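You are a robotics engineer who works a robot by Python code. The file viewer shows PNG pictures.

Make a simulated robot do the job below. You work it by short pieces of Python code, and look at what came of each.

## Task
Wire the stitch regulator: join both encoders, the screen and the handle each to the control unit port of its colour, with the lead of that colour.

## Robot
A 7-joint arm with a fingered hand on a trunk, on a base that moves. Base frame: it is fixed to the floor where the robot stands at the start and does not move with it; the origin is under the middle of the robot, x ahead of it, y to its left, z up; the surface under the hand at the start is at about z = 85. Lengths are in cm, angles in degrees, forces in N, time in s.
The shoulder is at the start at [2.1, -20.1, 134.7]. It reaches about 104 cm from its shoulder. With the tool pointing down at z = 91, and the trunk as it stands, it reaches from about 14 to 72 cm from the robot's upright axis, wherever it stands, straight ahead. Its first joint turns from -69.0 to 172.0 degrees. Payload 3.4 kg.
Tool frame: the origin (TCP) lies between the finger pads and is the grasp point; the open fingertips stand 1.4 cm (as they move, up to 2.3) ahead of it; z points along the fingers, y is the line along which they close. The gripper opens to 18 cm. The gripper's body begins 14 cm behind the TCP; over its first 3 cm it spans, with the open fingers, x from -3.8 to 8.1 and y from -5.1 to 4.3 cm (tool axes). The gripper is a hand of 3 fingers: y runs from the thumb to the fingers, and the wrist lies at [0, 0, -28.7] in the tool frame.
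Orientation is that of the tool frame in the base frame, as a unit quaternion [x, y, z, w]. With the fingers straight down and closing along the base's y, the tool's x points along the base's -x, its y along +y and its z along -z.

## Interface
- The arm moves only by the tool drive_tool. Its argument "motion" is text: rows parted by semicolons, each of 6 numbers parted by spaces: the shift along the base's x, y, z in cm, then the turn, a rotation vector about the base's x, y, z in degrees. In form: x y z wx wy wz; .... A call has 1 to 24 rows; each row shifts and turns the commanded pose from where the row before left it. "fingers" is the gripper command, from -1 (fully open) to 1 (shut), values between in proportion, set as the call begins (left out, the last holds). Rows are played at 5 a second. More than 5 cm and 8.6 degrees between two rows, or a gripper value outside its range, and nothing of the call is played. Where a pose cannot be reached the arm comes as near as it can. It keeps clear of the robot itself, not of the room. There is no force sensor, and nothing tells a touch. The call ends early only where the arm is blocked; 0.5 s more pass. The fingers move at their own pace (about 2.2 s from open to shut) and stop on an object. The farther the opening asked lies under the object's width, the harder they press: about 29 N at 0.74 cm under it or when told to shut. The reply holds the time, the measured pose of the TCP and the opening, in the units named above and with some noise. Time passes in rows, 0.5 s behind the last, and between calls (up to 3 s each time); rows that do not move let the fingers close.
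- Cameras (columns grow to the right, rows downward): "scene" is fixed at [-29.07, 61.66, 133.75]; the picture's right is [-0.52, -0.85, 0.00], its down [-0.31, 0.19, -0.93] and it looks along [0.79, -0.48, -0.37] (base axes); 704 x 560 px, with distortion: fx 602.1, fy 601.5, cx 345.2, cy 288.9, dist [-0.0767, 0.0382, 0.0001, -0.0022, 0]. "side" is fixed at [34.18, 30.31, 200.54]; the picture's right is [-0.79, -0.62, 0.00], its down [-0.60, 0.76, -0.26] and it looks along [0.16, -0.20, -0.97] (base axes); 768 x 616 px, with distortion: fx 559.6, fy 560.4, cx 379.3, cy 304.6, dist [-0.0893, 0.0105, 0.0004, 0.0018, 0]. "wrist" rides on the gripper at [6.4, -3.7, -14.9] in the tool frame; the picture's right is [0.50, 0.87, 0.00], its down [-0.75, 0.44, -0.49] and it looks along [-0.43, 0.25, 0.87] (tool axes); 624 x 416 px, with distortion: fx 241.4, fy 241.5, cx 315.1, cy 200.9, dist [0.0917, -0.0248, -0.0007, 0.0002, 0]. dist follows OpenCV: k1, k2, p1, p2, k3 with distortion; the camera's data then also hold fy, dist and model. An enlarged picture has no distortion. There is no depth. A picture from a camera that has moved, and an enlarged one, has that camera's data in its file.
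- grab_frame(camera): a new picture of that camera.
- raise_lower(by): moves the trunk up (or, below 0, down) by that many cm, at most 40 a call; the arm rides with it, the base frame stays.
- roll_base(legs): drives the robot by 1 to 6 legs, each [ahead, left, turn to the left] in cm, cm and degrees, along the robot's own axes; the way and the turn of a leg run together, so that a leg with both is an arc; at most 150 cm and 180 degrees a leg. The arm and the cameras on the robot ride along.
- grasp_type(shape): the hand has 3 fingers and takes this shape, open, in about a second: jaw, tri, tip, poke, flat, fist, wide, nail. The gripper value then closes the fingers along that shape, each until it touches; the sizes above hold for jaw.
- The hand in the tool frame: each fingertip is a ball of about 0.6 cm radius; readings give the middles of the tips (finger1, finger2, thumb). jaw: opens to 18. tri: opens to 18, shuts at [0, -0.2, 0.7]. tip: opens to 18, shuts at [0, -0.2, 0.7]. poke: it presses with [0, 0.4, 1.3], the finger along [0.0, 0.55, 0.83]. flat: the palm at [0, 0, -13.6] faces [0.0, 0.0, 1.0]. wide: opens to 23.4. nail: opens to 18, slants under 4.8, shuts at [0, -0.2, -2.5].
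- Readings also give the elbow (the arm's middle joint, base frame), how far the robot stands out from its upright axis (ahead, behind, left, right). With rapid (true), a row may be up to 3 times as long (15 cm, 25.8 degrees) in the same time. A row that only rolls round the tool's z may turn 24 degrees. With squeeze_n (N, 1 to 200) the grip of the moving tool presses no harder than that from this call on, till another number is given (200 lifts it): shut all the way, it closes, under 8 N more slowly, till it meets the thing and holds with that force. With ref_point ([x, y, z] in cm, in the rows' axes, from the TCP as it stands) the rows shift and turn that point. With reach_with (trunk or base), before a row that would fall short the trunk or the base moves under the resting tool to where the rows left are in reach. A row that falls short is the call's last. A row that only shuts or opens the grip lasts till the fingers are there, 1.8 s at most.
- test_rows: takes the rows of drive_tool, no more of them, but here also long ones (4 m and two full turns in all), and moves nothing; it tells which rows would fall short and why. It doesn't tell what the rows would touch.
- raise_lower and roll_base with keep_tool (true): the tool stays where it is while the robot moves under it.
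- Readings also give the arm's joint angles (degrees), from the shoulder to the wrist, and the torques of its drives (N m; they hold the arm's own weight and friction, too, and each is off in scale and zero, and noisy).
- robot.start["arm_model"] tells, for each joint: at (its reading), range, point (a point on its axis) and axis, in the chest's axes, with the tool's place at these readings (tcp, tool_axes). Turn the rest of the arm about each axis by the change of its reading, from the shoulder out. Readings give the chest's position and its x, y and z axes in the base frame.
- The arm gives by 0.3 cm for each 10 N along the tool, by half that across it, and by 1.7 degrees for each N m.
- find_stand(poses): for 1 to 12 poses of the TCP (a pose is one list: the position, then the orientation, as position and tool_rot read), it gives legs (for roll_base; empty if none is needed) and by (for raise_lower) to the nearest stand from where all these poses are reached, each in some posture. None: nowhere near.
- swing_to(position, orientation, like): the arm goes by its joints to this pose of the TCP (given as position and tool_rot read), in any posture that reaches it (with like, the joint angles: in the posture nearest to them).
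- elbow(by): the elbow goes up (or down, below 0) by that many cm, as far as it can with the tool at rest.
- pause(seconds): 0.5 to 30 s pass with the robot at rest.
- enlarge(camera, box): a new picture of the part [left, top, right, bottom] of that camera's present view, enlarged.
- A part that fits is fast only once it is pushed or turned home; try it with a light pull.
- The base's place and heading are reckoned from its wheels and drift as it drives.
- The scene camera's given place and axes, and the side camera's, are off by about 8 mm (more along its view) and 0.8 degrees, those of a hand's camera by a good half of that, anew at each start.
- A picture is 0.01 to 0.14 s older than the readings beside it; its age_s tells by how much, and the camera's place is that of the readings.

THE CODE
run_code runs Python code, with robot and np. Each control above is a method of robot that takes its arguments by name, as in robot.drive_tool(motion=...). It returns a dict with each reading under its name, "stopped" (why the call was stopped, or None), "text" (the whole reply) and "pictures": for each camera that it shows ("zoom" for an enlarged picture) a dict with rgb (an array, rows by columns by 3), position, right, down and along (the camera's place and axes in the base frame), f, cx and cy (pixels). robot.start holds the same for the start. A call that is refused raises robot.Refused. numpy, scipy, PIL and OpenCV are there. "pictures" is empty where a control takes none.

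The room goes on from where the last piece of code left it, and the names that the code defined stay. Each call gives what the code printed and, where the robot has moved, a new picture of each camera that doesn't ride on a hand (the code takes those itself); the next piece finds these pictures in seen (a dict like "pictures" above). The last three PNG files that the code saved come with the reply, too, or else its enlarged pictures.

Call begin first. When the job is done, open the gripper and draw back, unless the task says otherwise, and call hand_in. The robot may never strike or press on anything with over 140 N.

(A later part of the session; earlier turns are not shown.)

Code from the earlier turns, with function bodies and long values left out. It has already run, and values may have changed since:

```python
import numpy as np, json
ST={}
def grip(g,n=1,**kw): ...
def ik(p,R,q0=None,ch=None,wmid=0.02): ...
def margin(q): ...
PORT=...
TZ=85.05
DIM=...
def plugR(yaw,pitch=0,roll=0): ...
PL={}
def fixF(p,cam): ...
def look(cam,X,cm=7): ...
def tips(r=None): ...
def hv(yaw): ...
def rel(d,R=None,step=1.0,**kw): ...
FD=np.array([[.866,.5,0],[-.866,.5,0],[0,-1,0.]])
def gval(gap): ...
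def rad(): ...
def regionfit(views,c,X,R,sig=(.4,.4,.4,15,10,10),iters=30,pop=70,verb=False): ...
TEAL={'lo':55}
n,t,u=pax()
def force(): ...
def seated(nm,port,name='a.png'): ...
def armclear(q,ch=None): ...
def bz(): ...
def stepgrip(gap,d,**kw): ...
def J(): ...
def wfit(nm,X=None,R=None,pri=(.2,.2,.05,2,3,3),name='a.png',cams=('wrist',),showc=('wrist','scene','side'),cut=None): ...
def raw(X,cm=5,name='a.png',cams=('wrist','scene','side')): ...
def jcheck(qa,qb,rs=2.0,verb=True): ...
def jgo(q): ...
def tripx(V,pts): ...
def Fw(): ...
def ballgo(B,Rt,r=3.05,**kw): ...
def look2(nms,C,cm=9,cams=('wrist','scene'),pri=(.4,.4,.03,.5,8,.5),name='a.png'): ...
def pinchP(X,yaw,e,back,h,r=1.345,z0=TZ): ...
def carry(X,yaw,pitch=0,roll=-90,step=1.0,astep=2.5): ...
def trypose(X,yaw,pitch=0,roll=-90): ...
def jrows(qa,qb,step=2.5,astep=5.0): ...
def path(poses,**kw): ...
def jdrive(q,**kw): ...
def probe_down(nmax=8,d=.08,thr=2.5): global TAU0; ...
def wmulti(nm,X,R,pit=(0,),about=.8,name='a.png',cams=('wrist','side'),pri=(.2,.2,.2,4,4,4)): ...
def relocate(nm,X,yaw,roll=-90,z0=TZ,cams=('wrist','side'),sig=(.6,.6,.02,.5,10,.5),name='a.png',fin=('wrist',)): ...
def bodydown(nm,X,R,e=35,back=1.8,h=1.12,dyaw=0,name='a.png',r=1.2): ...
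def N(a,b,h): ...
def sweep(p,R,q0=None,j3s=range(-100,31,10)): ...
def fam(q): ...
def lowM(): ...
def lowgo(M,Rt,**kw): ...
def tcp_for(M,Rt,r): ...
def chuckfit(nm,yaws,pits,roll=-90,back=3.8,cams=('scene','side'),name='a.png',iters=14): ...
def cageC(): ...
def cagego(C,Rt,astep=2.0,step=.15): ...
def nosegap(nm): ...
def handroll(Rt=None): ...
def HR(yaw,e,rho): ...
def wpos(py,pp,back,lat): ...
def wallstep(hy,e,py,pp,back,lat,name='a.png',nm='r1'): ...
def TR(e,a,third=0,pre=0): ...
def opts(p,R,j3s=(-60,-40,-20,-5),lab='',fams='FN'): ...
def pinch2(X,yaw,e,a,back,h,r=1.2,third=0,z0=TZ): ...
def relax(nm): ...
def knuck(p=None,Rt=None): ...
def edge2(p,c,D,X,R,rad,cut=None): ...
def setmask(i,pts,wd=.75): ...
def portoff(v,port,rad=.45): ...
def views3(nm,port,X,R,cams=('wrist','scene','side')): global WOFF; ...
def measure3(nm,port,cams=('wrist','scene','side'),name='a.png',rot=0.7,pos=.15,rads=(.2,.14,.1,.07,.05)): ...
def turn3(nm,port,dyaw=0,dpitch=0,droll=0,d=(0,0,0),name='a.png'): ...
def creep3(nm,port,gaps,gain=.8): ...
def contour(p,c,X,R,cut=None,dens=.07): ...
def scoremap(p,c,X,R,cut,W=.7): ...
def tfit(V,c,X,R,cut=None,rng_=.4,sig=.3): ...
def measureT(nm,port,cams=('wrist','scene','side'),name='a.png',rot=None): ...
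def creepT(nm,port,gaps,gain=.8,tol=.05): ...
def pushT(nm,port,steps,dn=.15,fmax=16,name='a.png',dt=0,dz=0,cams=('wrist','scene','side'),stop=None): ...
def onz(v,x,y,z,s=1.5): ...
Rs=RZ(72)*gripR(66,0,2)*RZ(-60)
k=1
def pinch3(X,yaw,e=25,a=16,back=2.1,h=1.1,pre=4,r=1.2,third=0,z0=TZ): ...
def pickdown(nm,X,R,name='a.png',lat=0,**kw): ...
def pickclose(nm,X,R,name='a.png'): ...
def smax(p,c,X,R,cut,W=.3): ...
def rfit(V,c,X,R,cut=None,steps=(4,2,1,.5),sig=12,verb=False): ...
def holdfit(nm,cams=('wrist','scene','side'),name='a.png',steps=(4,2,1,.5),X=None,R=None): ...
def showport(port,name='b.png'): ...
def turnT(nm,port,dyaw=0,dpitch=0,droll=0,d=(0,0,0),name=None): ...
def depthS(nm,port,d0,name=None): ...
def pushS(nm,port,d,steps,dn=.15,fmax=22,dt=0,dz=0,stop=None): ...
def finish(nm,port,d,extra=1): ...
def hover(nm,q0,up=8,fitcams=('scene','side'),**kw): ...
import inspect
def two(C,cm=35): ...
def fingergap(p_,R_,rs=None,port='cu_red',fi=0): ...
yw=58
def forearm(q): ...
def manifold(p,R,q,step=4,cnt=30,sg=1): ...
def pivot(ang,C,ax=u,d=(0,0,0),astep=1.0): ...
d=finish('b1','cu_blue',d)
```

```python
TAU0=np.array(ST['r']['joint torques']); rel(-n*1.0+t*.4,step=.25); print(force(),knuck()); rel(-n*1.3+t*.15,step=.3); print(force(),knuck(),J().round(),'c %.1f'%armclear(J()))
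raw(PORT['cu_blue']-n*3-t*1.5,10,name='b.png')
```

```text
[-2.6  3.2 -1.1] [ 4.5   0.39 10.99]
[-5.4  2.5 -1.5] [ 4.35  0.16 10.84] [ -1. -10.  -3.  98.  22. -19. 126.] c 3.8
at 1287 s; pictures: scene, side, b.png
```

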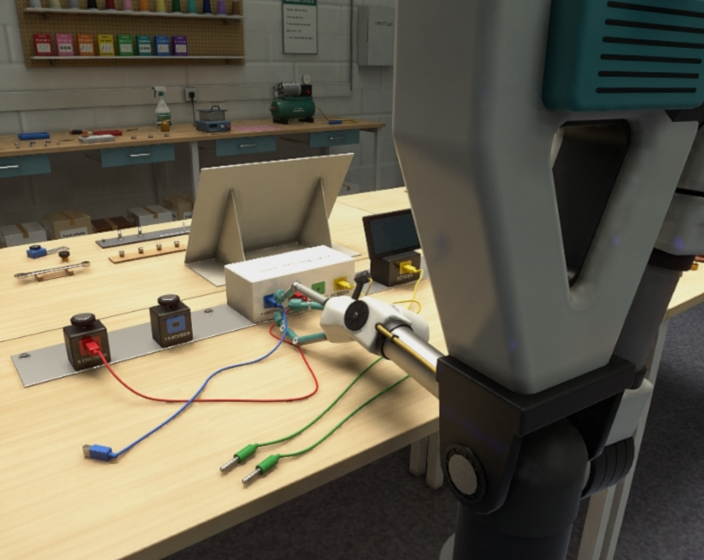

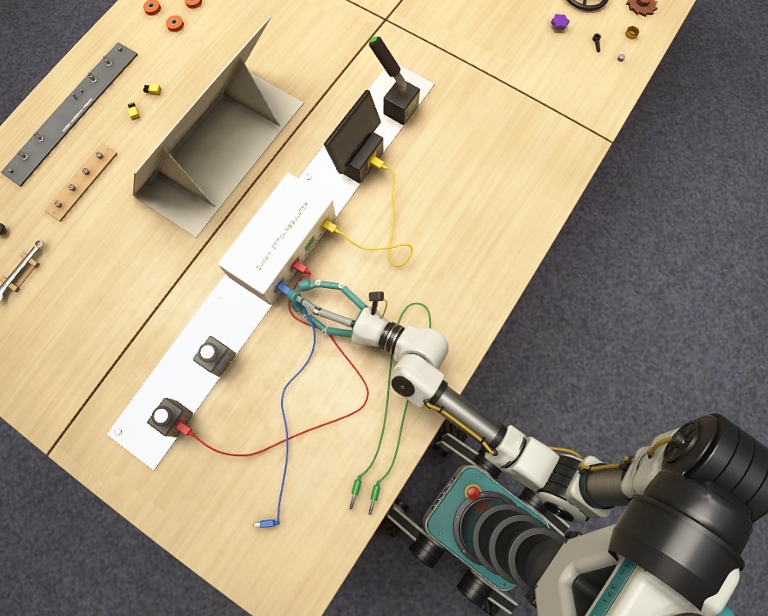

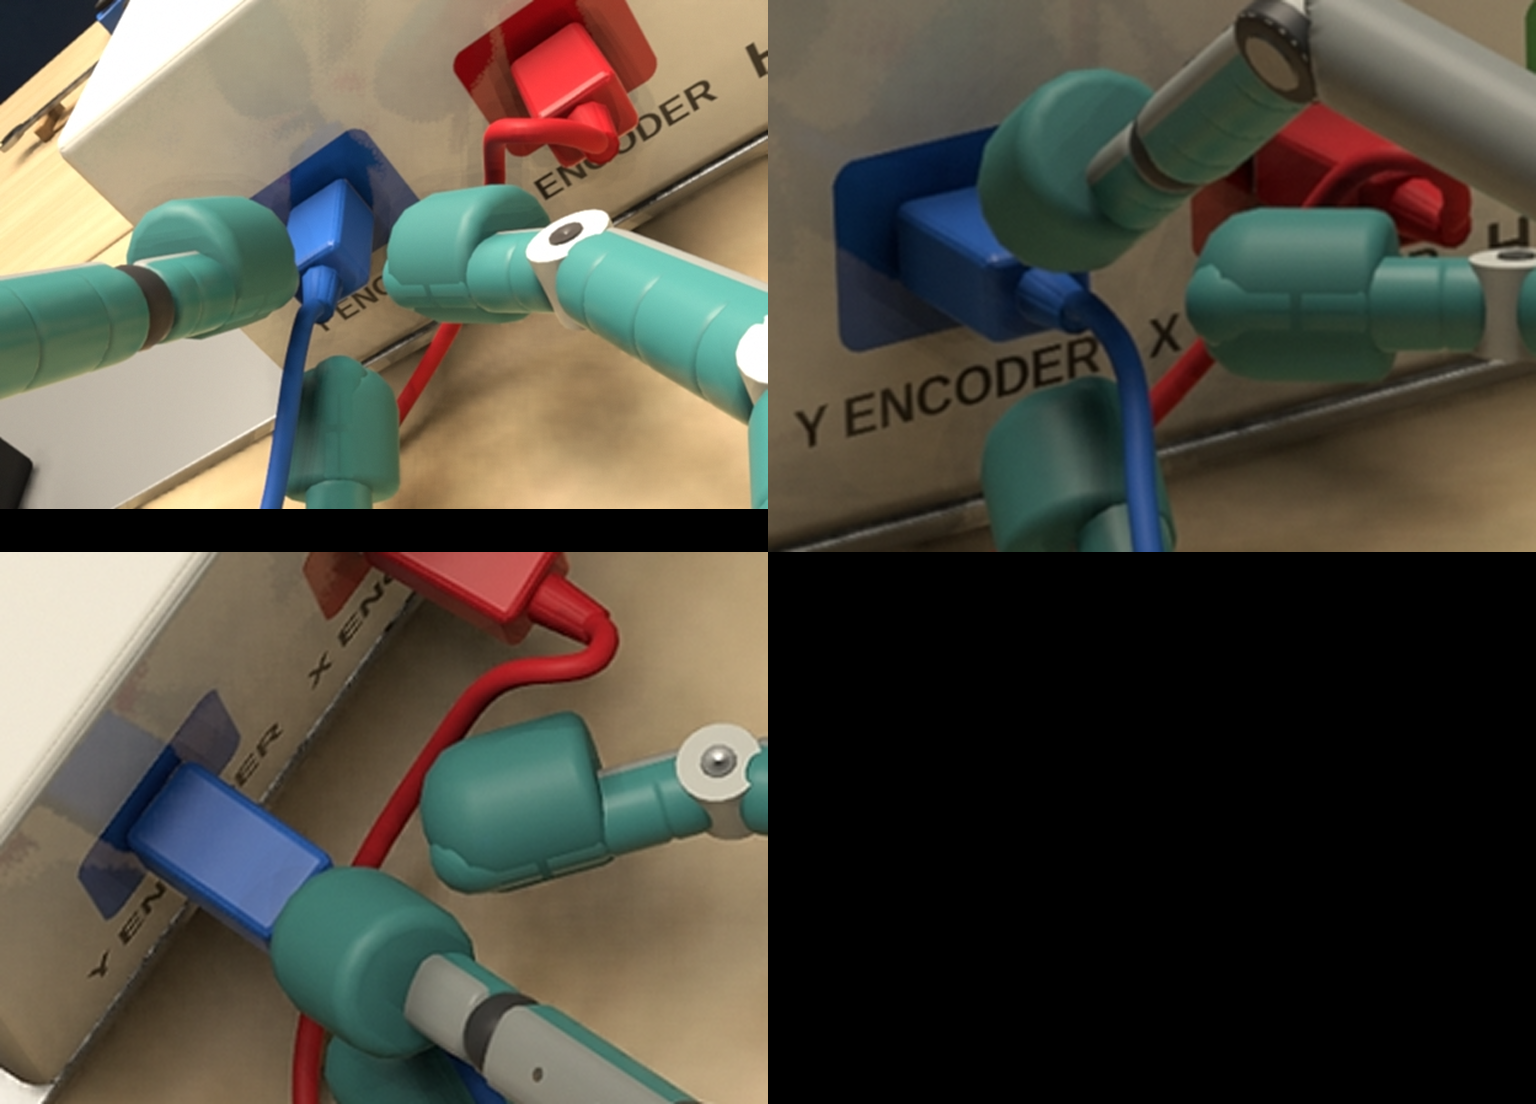

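```python
rel(-n*2-t*1.5+u*.25,step=.4); print(force()); rel(-n*2-t*2.5+u*.8,step=.6); print(force(),J().round(),'c %.1f'%armclear(J()))
two(N(-7,9,3),25)
```

```text
[-6.2  2.  -1.6]
[-11.3   0.8  -0.6] [ -6.  -4.  -2. 106.  24. -21. 128.] c 5.0
at 1291 s; pictures: scene, side, a.png
```

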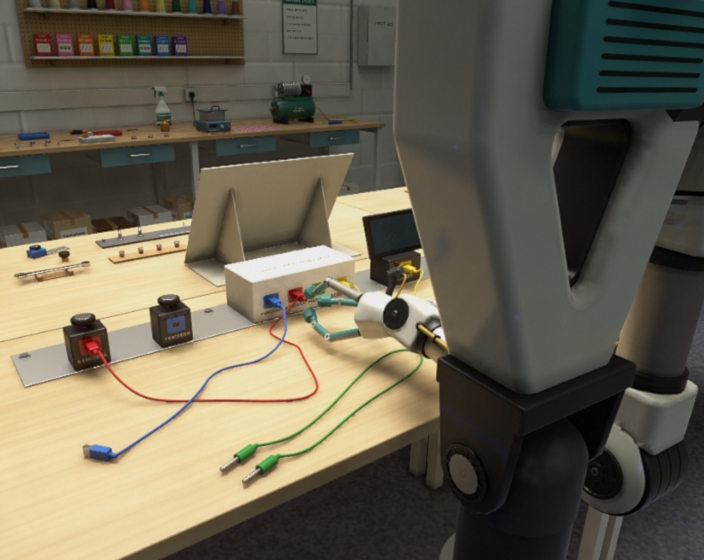

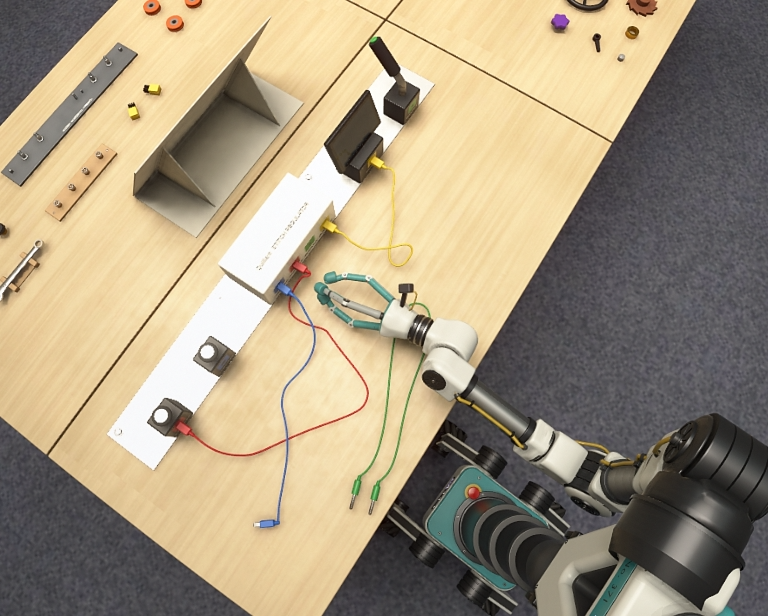

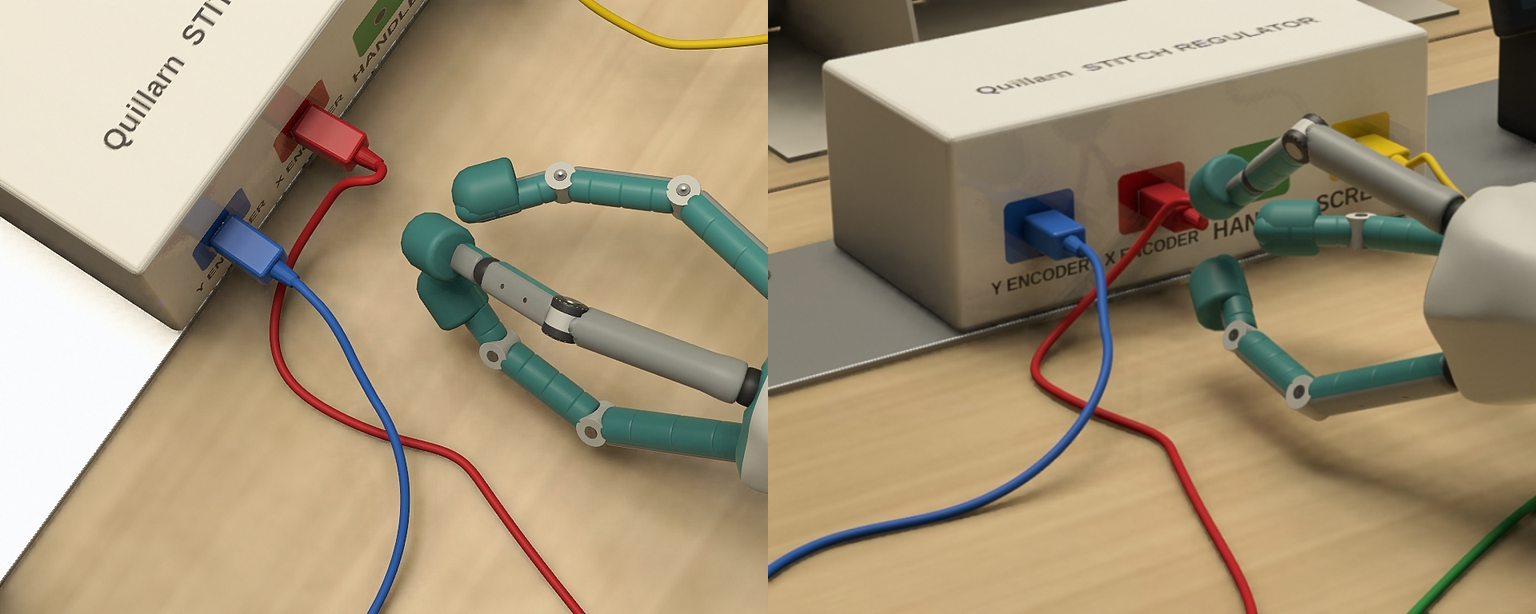

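```python
rel(u*12,step=2.5); print(J().round())
print(depthS('b1','cu_blue',1.3),depthS('r1','cu_red',1.3))
seated('b1','cu_blue',name='b.png')
sd=fixF(seen['side'],'side'); A=onz(sd,275,523,.78,s=1); B=onz(sd,258,525,.78,s=1); print(A,B,np.degrees(np.arctan2(*(B-A)[1::-1])))
yw=np.degrees(np.arctan2(*(B-A)[1::-1])); X,R=relocate('b2',A+hv(yw)*2.7,yw,cams=('scene','side'),fin=('scene','side'))
```

```text
[ -3.  -9.  -1. 121.  14. -40. 135.]
(np.float64(1.26), np.float64(0.07)) (np.float64(1.26), np.float64(-0.08))
[41.57  53.636 85.83 ] [43.945 56.045 85.83 ] 45.39743781312028
Traceback (most recent call last):
  File "code379", line 5, in <module>
    yw=np.degrees(np.arctan2(*(B-A)[1::-1])); X,R=relocate('b2',A+hv(yw)*2.7,yw,cams=('scene','side'),fin=('scene','side'))
                                                  ~~~~~~~~^^^^^^^^^^^^^^^^^^^^^^^^^^^^^^^^^^^^^^^^^^^^^^^^^^^^^^^^^^^^^^^^^
  File "code252", line 7, in relocate
    return wfit(nm,X,R,pri=(.2,.2,.05,1,3,1) if roll else (.2,.2,.05,1,1,3),name=name,cams=fin)
  File "code180", line 4, in wfit
    V={k:satprep(look(k,X-R.apply([1.3,0,0]),6)) for k in set(cams)|set(showc if name else ())}; ST['V']=[V[k] for k in cams]
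         ~~~~~~~^^^^^^^^^^^^^^^^^^^^^^^^^^^^^^^^
  File "code115", line 2, in satprep
    im=cv2.GaussianBlur(v['rgb'],(0,0),0.8).astype('f4')/255; hsv=cv2.cvtColor(im,cv2.COLOR_RGB2HSV); L=cv2.cvtColor(im,cv2.COLOR_RGB2Lab)
                        ~^^^^^^^
TypeError: 'NoneType' object is not subscriptable
at 1292 s; pictures: scene, side, b.png
```

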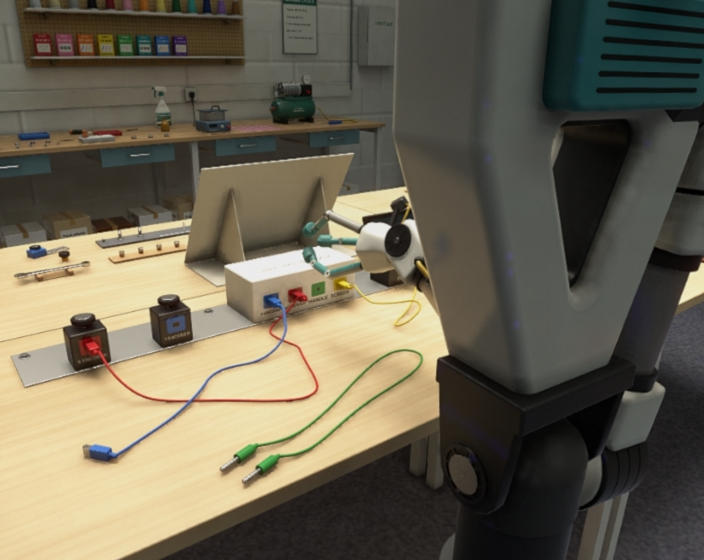

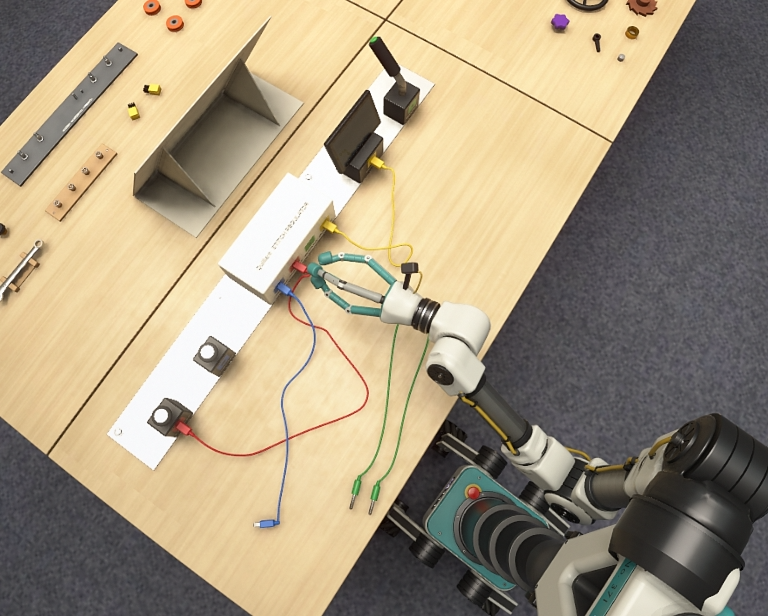

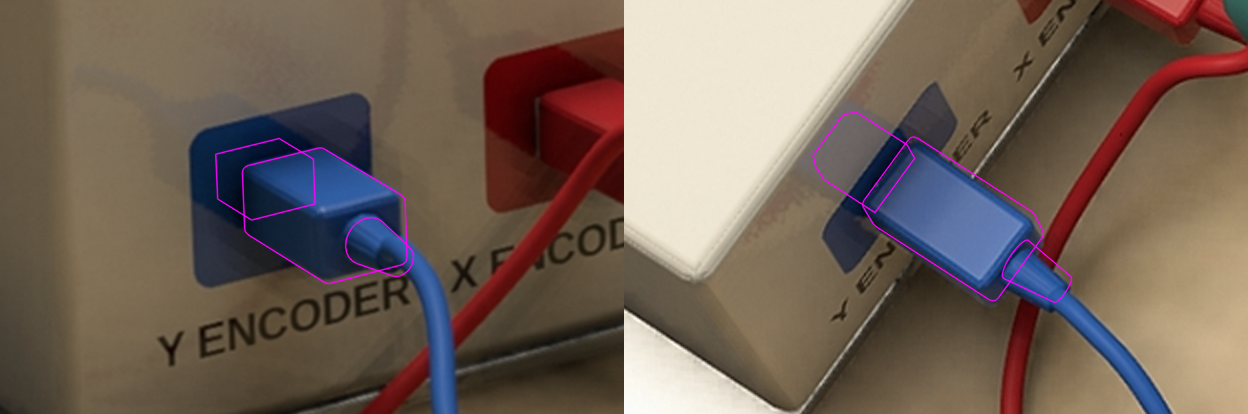

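```python
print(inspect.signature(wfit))
def reloc2(nm,X,yaw,roll=-90,name='a.png'):
    c=nm[0]; X=np.array(X,float); X[2]=TZ+DIM[c]['W']/2; R=plugR(yaw,0,roll); TEAL['lo']=74 if c=='g' else 55
    V=[look(k_,X-R.apply([1.0,0,0]),8) for k_ in ('scene','side')]
    X,R=regionfit(V,c,X,R,(.6,.6,.02,.5,10,.5),iters=16,pop=60)
    return wfit(nm,X,R,pri=(.2,.2,.05,1,3,1),name=name,cams=('scene','side'),showc=('scene','side'))
X,R=reloc2('b2',A+hv(yw)*2.7,yw)
```

```text
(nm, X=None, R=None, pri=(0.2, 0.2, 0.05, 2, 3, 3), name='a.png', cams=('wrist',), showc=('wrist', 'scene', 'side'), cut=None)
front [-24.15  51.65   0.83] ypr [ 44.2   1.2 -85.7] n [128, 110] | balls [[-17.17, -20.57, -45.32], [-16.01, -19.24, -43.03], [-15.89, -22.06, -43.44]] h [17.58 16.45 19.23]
at 1292 s; pictures: a.png
```

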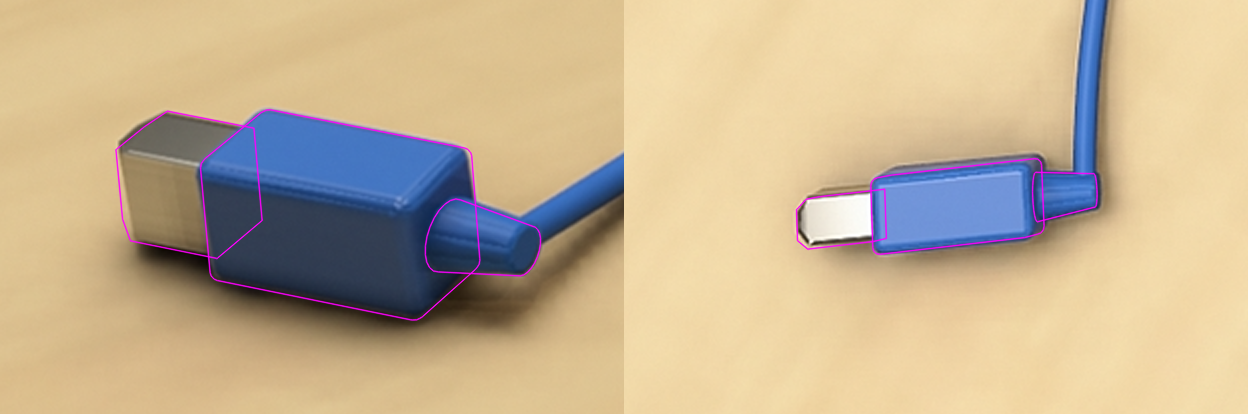

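```python
X,R=PL['b2']; E=X-R.apply([3.6,0,0]); print(E)
c1=onz(sd,281,492,.18,s=1); c2=onz(sd,284,470,.18,s=1); print(c1,c2,np.linalg.norm(c1-E))
grip(gval(6.5),5,squeeze_n=10); rr=rad().mean(); print(rr)
B=np.r_[c1[:2],TZ+9]; P=B-Rs.apply(FD[k]*rr+[0,0,.72])
for q0 in ([50,10,-70,95,40,-70,120],[30,0,-40,95,20,-80,120],[66,35,-77,97,76,-68,107]):
    q,e=ik(P,Rs,q0); print(q.round(),round(e,2),margin(q)); jcheck(J(),q,rs=rr)
```

```text
[41.105 53.158 85.799]
[44.502 48.462 85.23 ] [46.788 44.813 85.23 ] 5.823780417393406
gap 6.33 tips [[3.26, 1.9, 0.83], [-3.34, 1.88, 0.73], [-0.01, -3.84, 0.76]] pos [np.float64(62.63730188292567), np.float64(11.344973731497914), np.float64(102.96218419034484)]
3.815347013405759
[ 59.   9. -79. 106.  53. -80. 139.] 0.0 32.14200634357008
to [45. 51. 96.] [72. 66.] dev 21.2 sink 0.0 hand clear 8.4 arm clear 17.3 nmax 67.2
[ 55.   8. -75. 106.  51. -84. 136.] 0.0 30.647491590477586
to [45. 51. 96.] [72. 66.] dev 19.4 sink 0.0 hand clear 8.4 arm clear 17.3 nmax 67.0
[ 59.   9. -79. 106.  53. -80. 139.] 0.0 32.142058710335775
to [45. 51. 96.] [72. 66.] dev 21.2 sink 0.0 hand clear 8.4 arm clear 17.3 nmax 67.2
at 1294 s; pictures: scene, side
```

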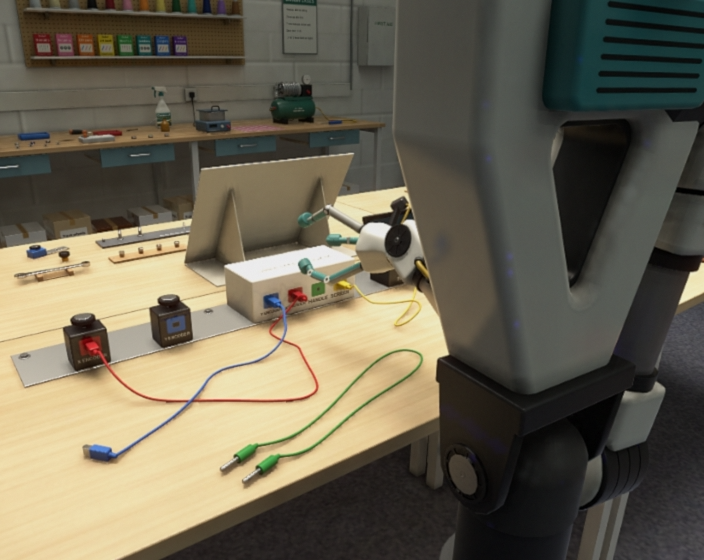

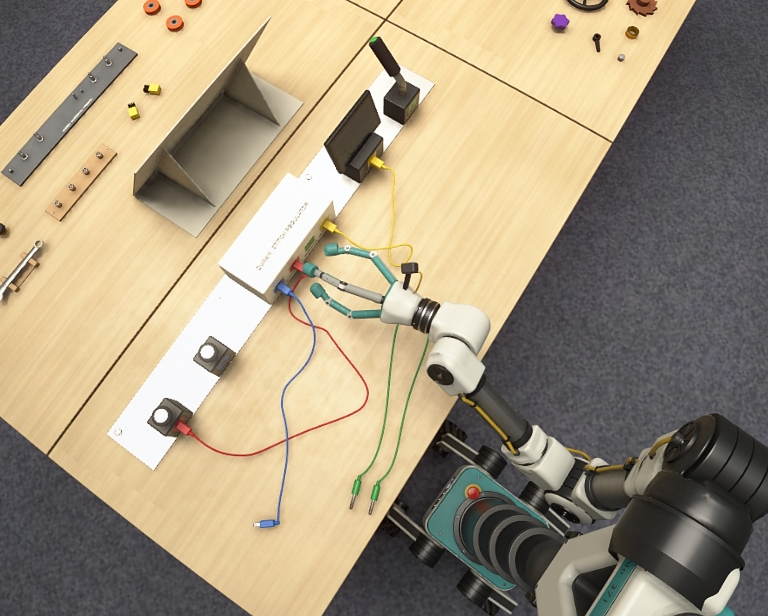

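```python
B0=np.r_[(c1+hv(30)*2.6)[:2],TZ]; P=B0+u*9-Rs.apply(FD[k]*rr+[0,0,.72]); q,e=ik(P,Rs,[55,8,-75,106,51,-84,136]); qm=(J()+q)/2; jcheck(J(),qm,rs=rr); jcheck(qm,q,rs=rr)
jgo(qm); jgo(q); ballgo(B0+u*2.5,Rs,r=rr,step=1.5); ballgo(B0+u*1.4,Rs,r=rr,step=.5); ballgo(B0+u*.88,Rs,r=rr,step=.25); print((tips()-[0,0,TZ]).round(2))
two(np.r_[c1[:2],TZ+1],25)
```

```text
to [ 57.  55. 115.] [63.3 16.2] dev 6.2 sink 0.0 hand clear 12.8 arm clear 17.3 nmax 67.6
to [48. 53. 96.] [72. 66.] dev 7.6 sink 0.0 hand clear 8.4 arm clear 32.5 nmax 61.3
swing [np.float64(56.64730188292567), np.float64(54.454973731497915), np.float64(114.89218419034485)] [28.3, -3.1, -39.4, 111.0, 33.9, -60.3, 134.6] None
swing [np.float64(47.75730188292567), np.float64(52.82497373149791), np.float64(96.26218419034484)] [59.1, 5.3, -77.5, 100.1, 53.8, -80.2, 135.8] None
[[51.5  53.69  3.09]
 [46.71 49.72  0.89]
 [45.22 55.74  3.19]]
at 1302 s; pictures: scene, side, a.png
```

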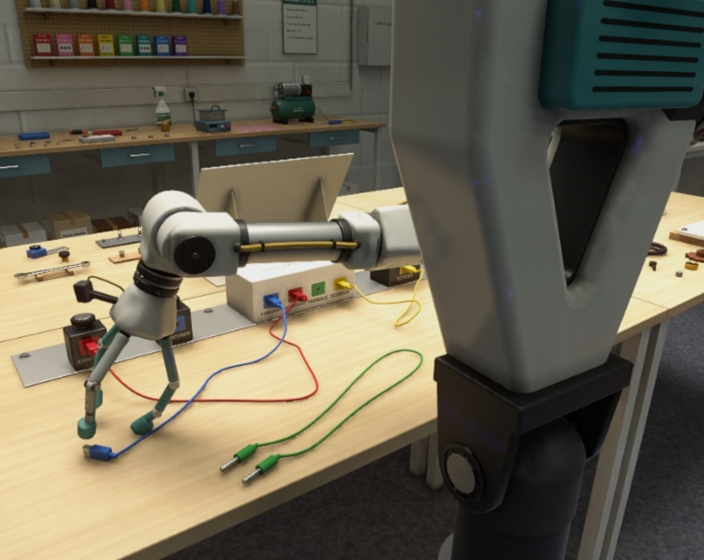

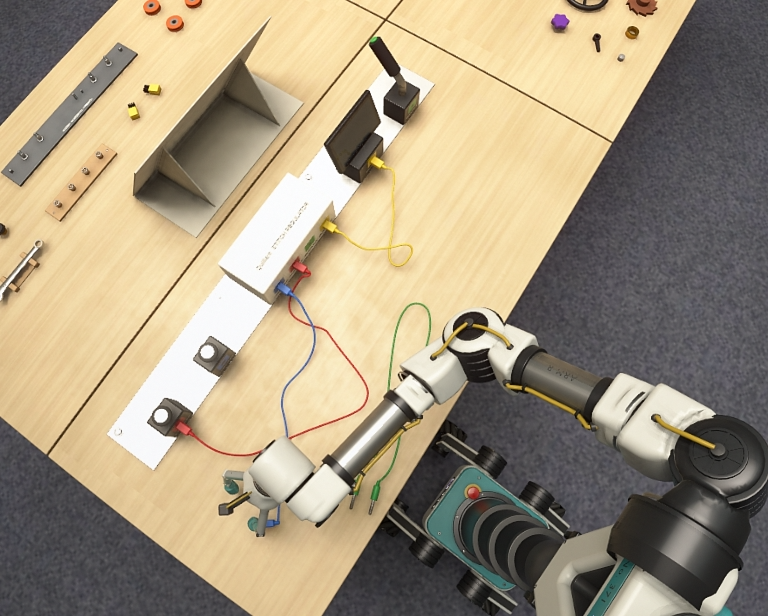

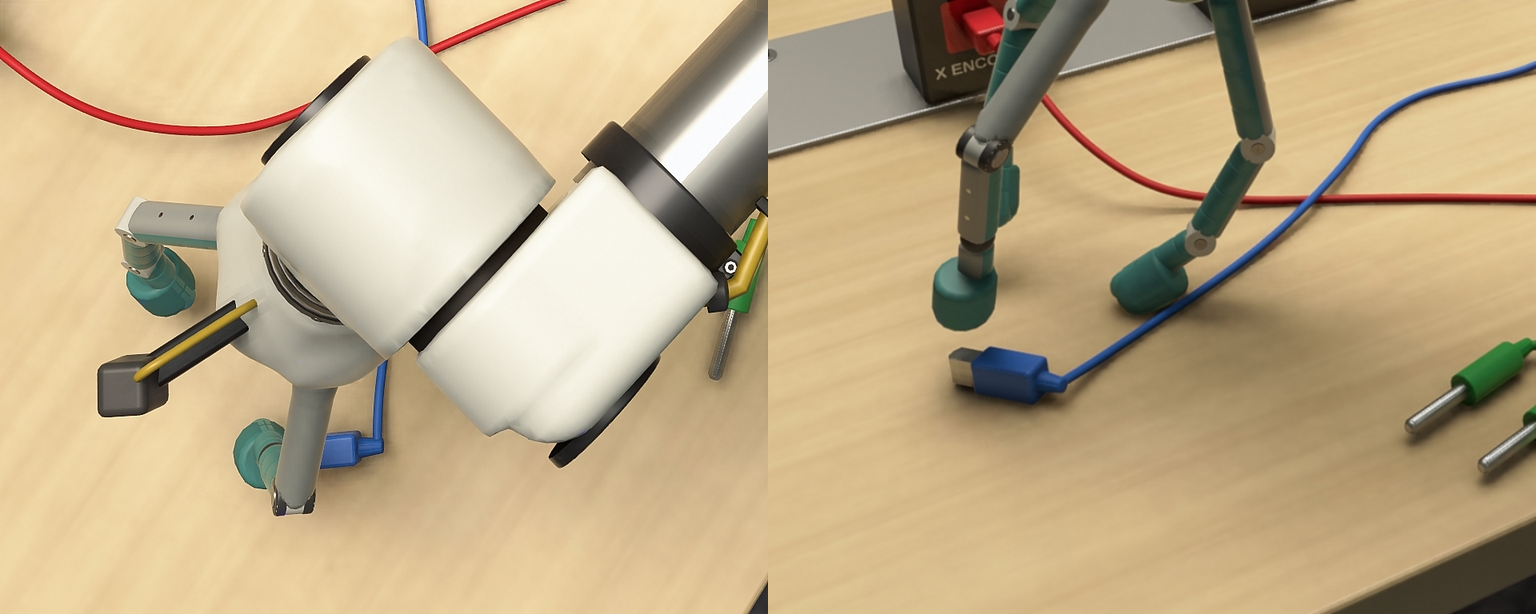

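```python
TAU0=np.array(ST['r']['joint torques']); ballgo([43.8,48.0,TZ+.85],Rs,r=rr,step=.6); ballgo([41.3,46.7,TZ+.85],Rs,r=rr,step=.6); print((tips()-[0,0,TZ]).round(2),force())
two(np.r_[c1[:2],TZ+1],25)
```

```text
[[46.08 50.73  2.99]
 [41.37 46.83  0.94]
 [39.8  52.78  3.09]] [-1.6 -0.3 -2.7]
at 1305 s; pictures: scene, side, a.png
```

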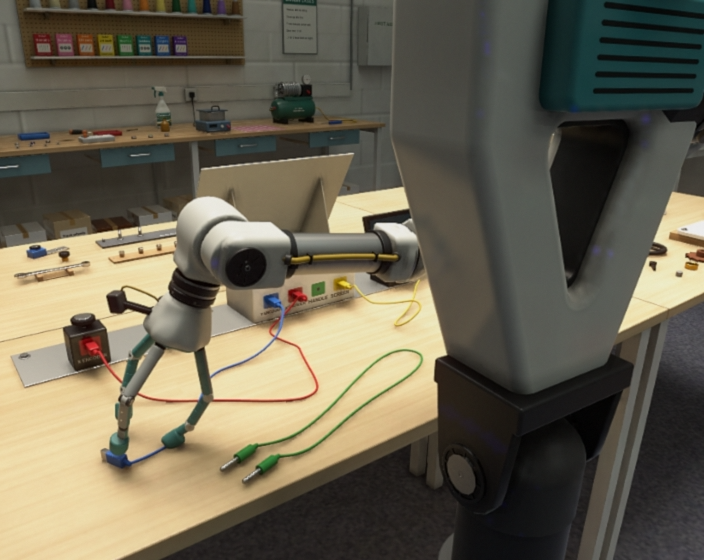

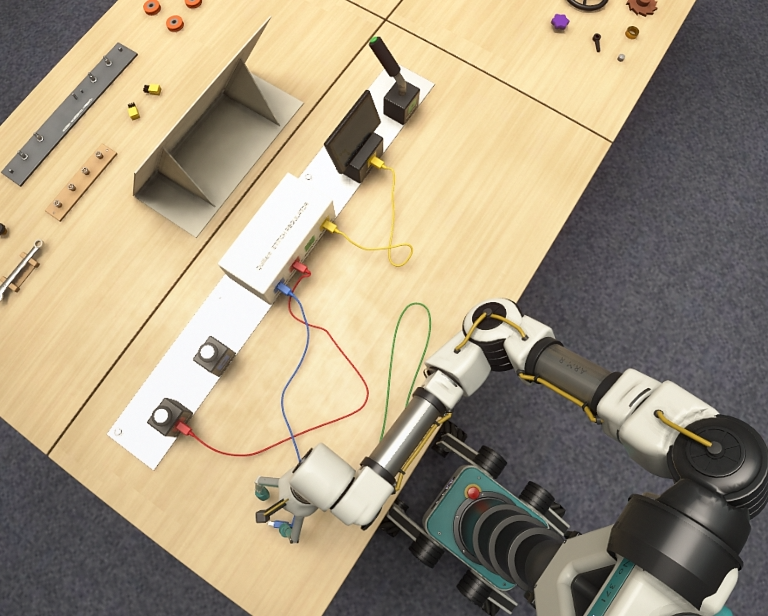

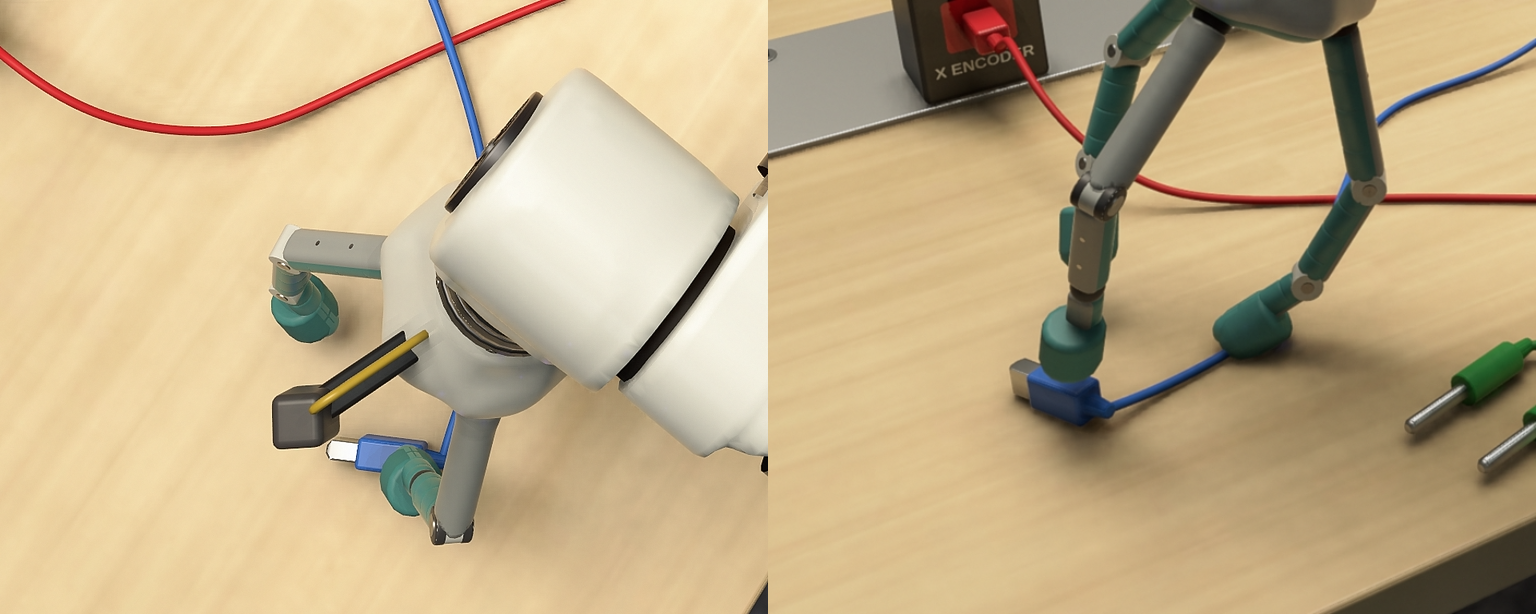

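```python
ballgo([42.0,43.5,TZ+.85],Rs,r=rr,step=.6); ballgo([42.5,41.0,TZ+.85],Rs,r=rr,step=.6); print((tips()-[0,0,TZ]).round(2),force())
two(np.r_[42,46,TZ+1],25)
```

```text
[[47.06 45.03  2.92]
 [42.37 41.1   0.67]
 [40.78 47.1   3.01]] [-3.6 -7.5 -1.5]
at 1308 s; pictures: scene, side, a.png
```

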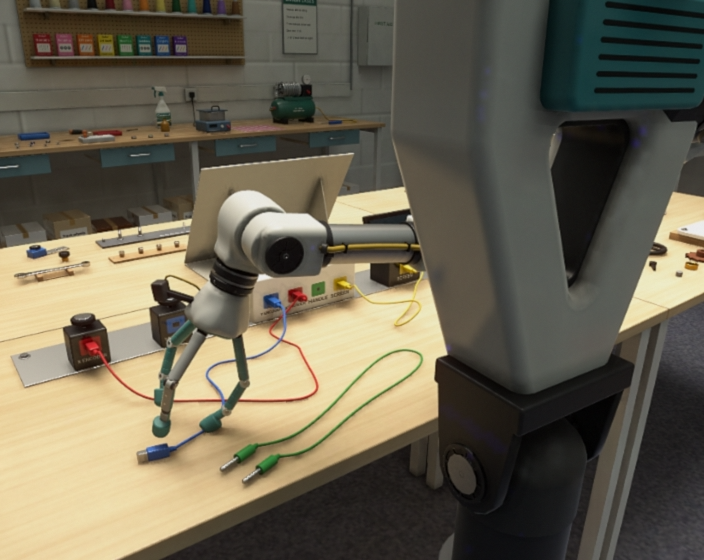

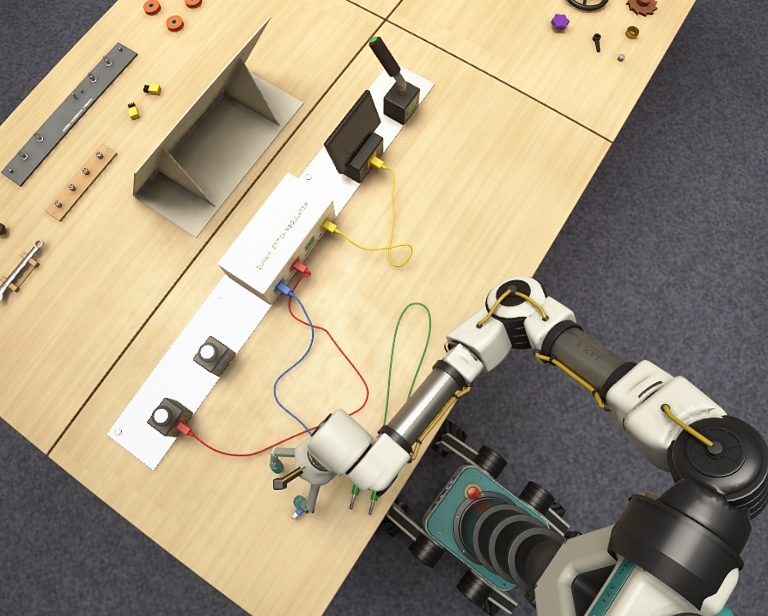

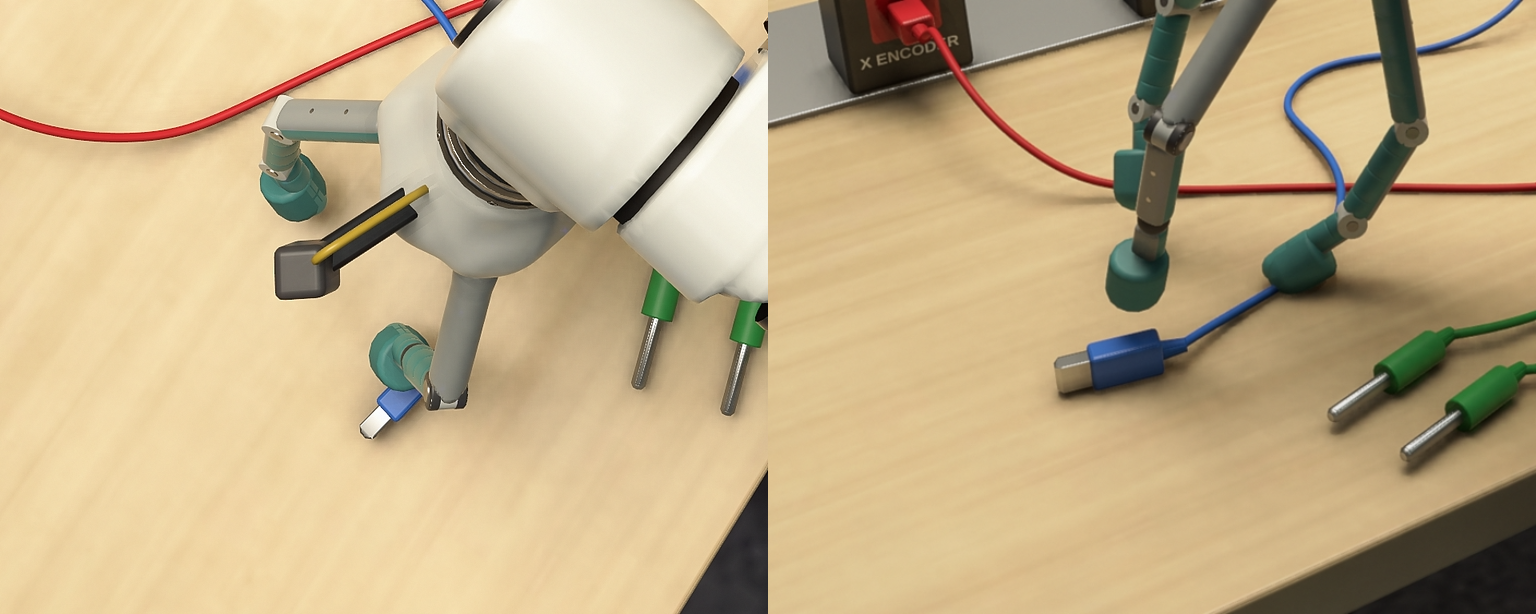

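```python
ballgo([45,43.0,TZ+.88],Rs,r=rr,step=.6); ballgo([47.6,44.0,TZ+.88],Rs,r=rr,step=.6); print((tips()-[0,0,TZ]).round(2),force())
two(np.r_[44,46,TZ+1],25)
```

```text
[[52.24 48.02  2.97]
 [47.65 43.93  0.69]
 [45.96 50.05  3.08]] [-1.5 -2.7  2.1]
at 1311 s; pictures: scene, side, a.png
```

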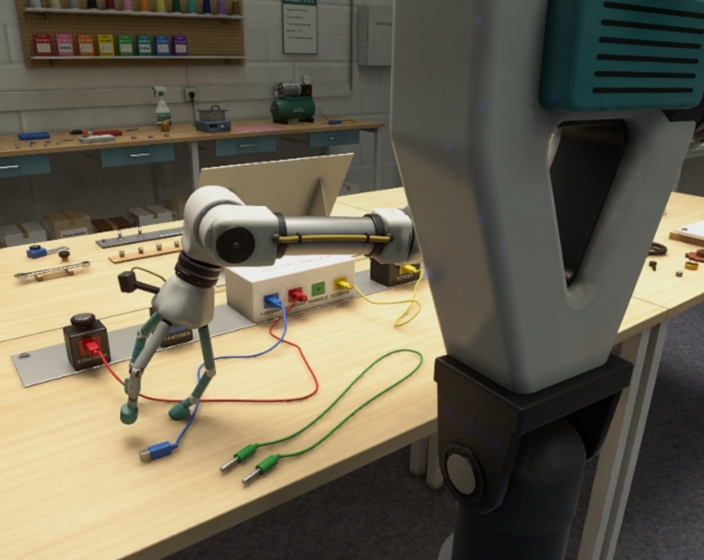

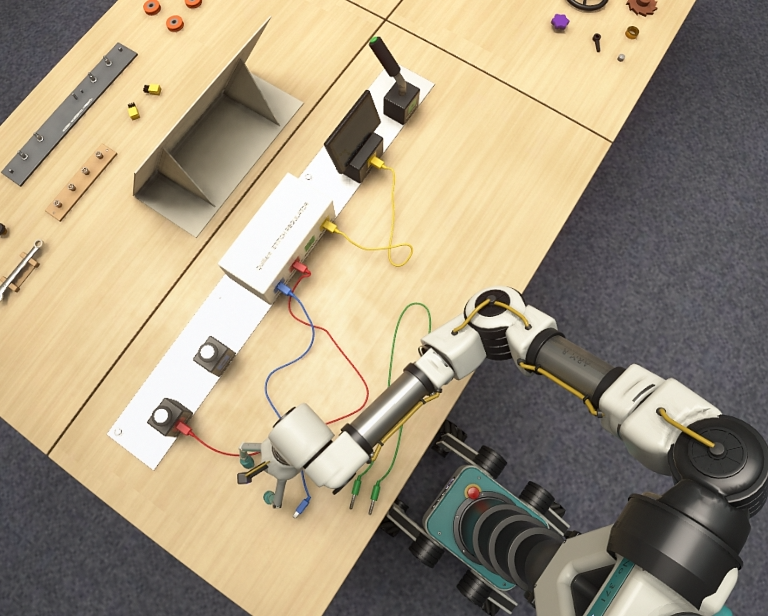

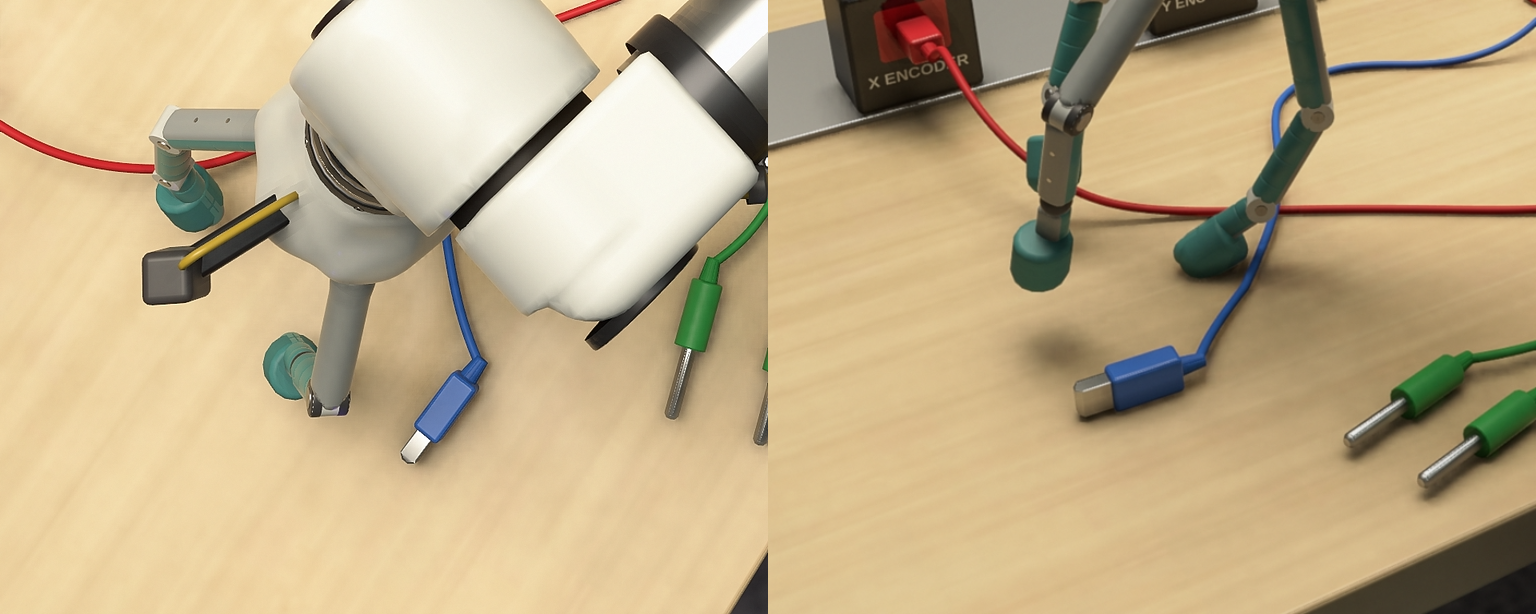

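```python
v=look('side',np.r_[44,46,TZ+1],25)
for px,h in (((410,452),.8),((426,435),.8),((484,363),.75),((462,305),.55),((449,245),.35),((673,415),.7),((712,262),.7)): print(px,onz(v,*px,h,s=1).round(1))
print((tips()-[0,0,TZ]).round(2))
```

```text
(410, 452) [39.4 50.1 85.8]
(426, 435) [39.3 49.2 85.8]
(484, 363) [39.2 45.5 85.8]
(462, 305) [41.5 44.3 85.6]
(449, 245) [43.6 42.8 85.4]
(673, 415) [31.6 42.2 85.8]
(712, 262) [34.2 36.3 85.8]
[[52.24 48.02  2.97]
 [47.65 43.93  0.69]
 [45.96 50.05  3.08]]
at 1311 s; pictures: 4060_zoom.png
```

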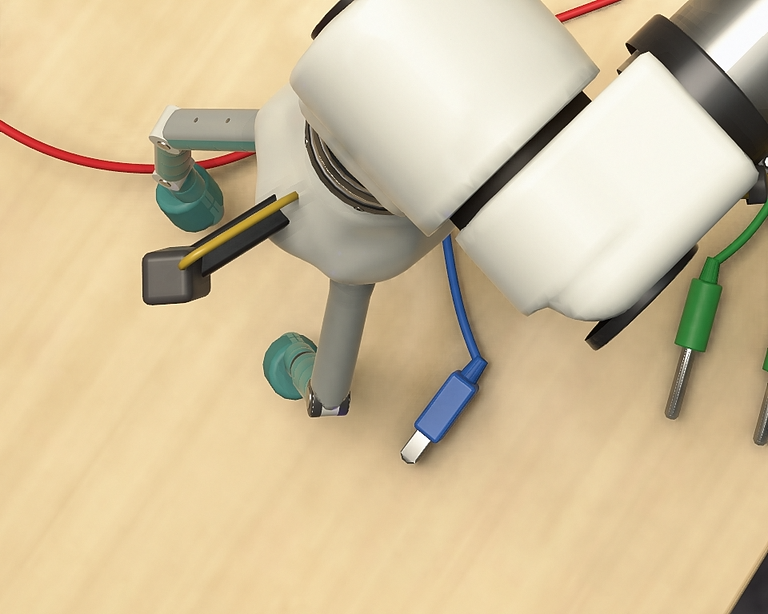

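```python
ballgo([47,44.5,TZ+1.8],Rs,r=rr,step=.6); ballgo([44.2,45.3,TZ+1.8],Rs,r=rr,step=1); ballgo([44.2,45.3,TZ+.88],Rs,r=rr,step=.3)
ballgo([44.0,42.0,TZ+.86],Rs,r=rr,step=.6); ballgo([44.3,38.8,TZ+.86],Rs,r=rr,step=.6); print((tips()-[0,0,TZ]).round(2),force())
two(np.r_[43,42,TZ+1],25)
```

```text
[[49.04 42.98  3.09]
 [44.24 38.94  0.94]
 [42.76 45.01  3.19]] [-4.7 -7.1  2.4]
at 1318 s; pictures: scene, side, a.png
```

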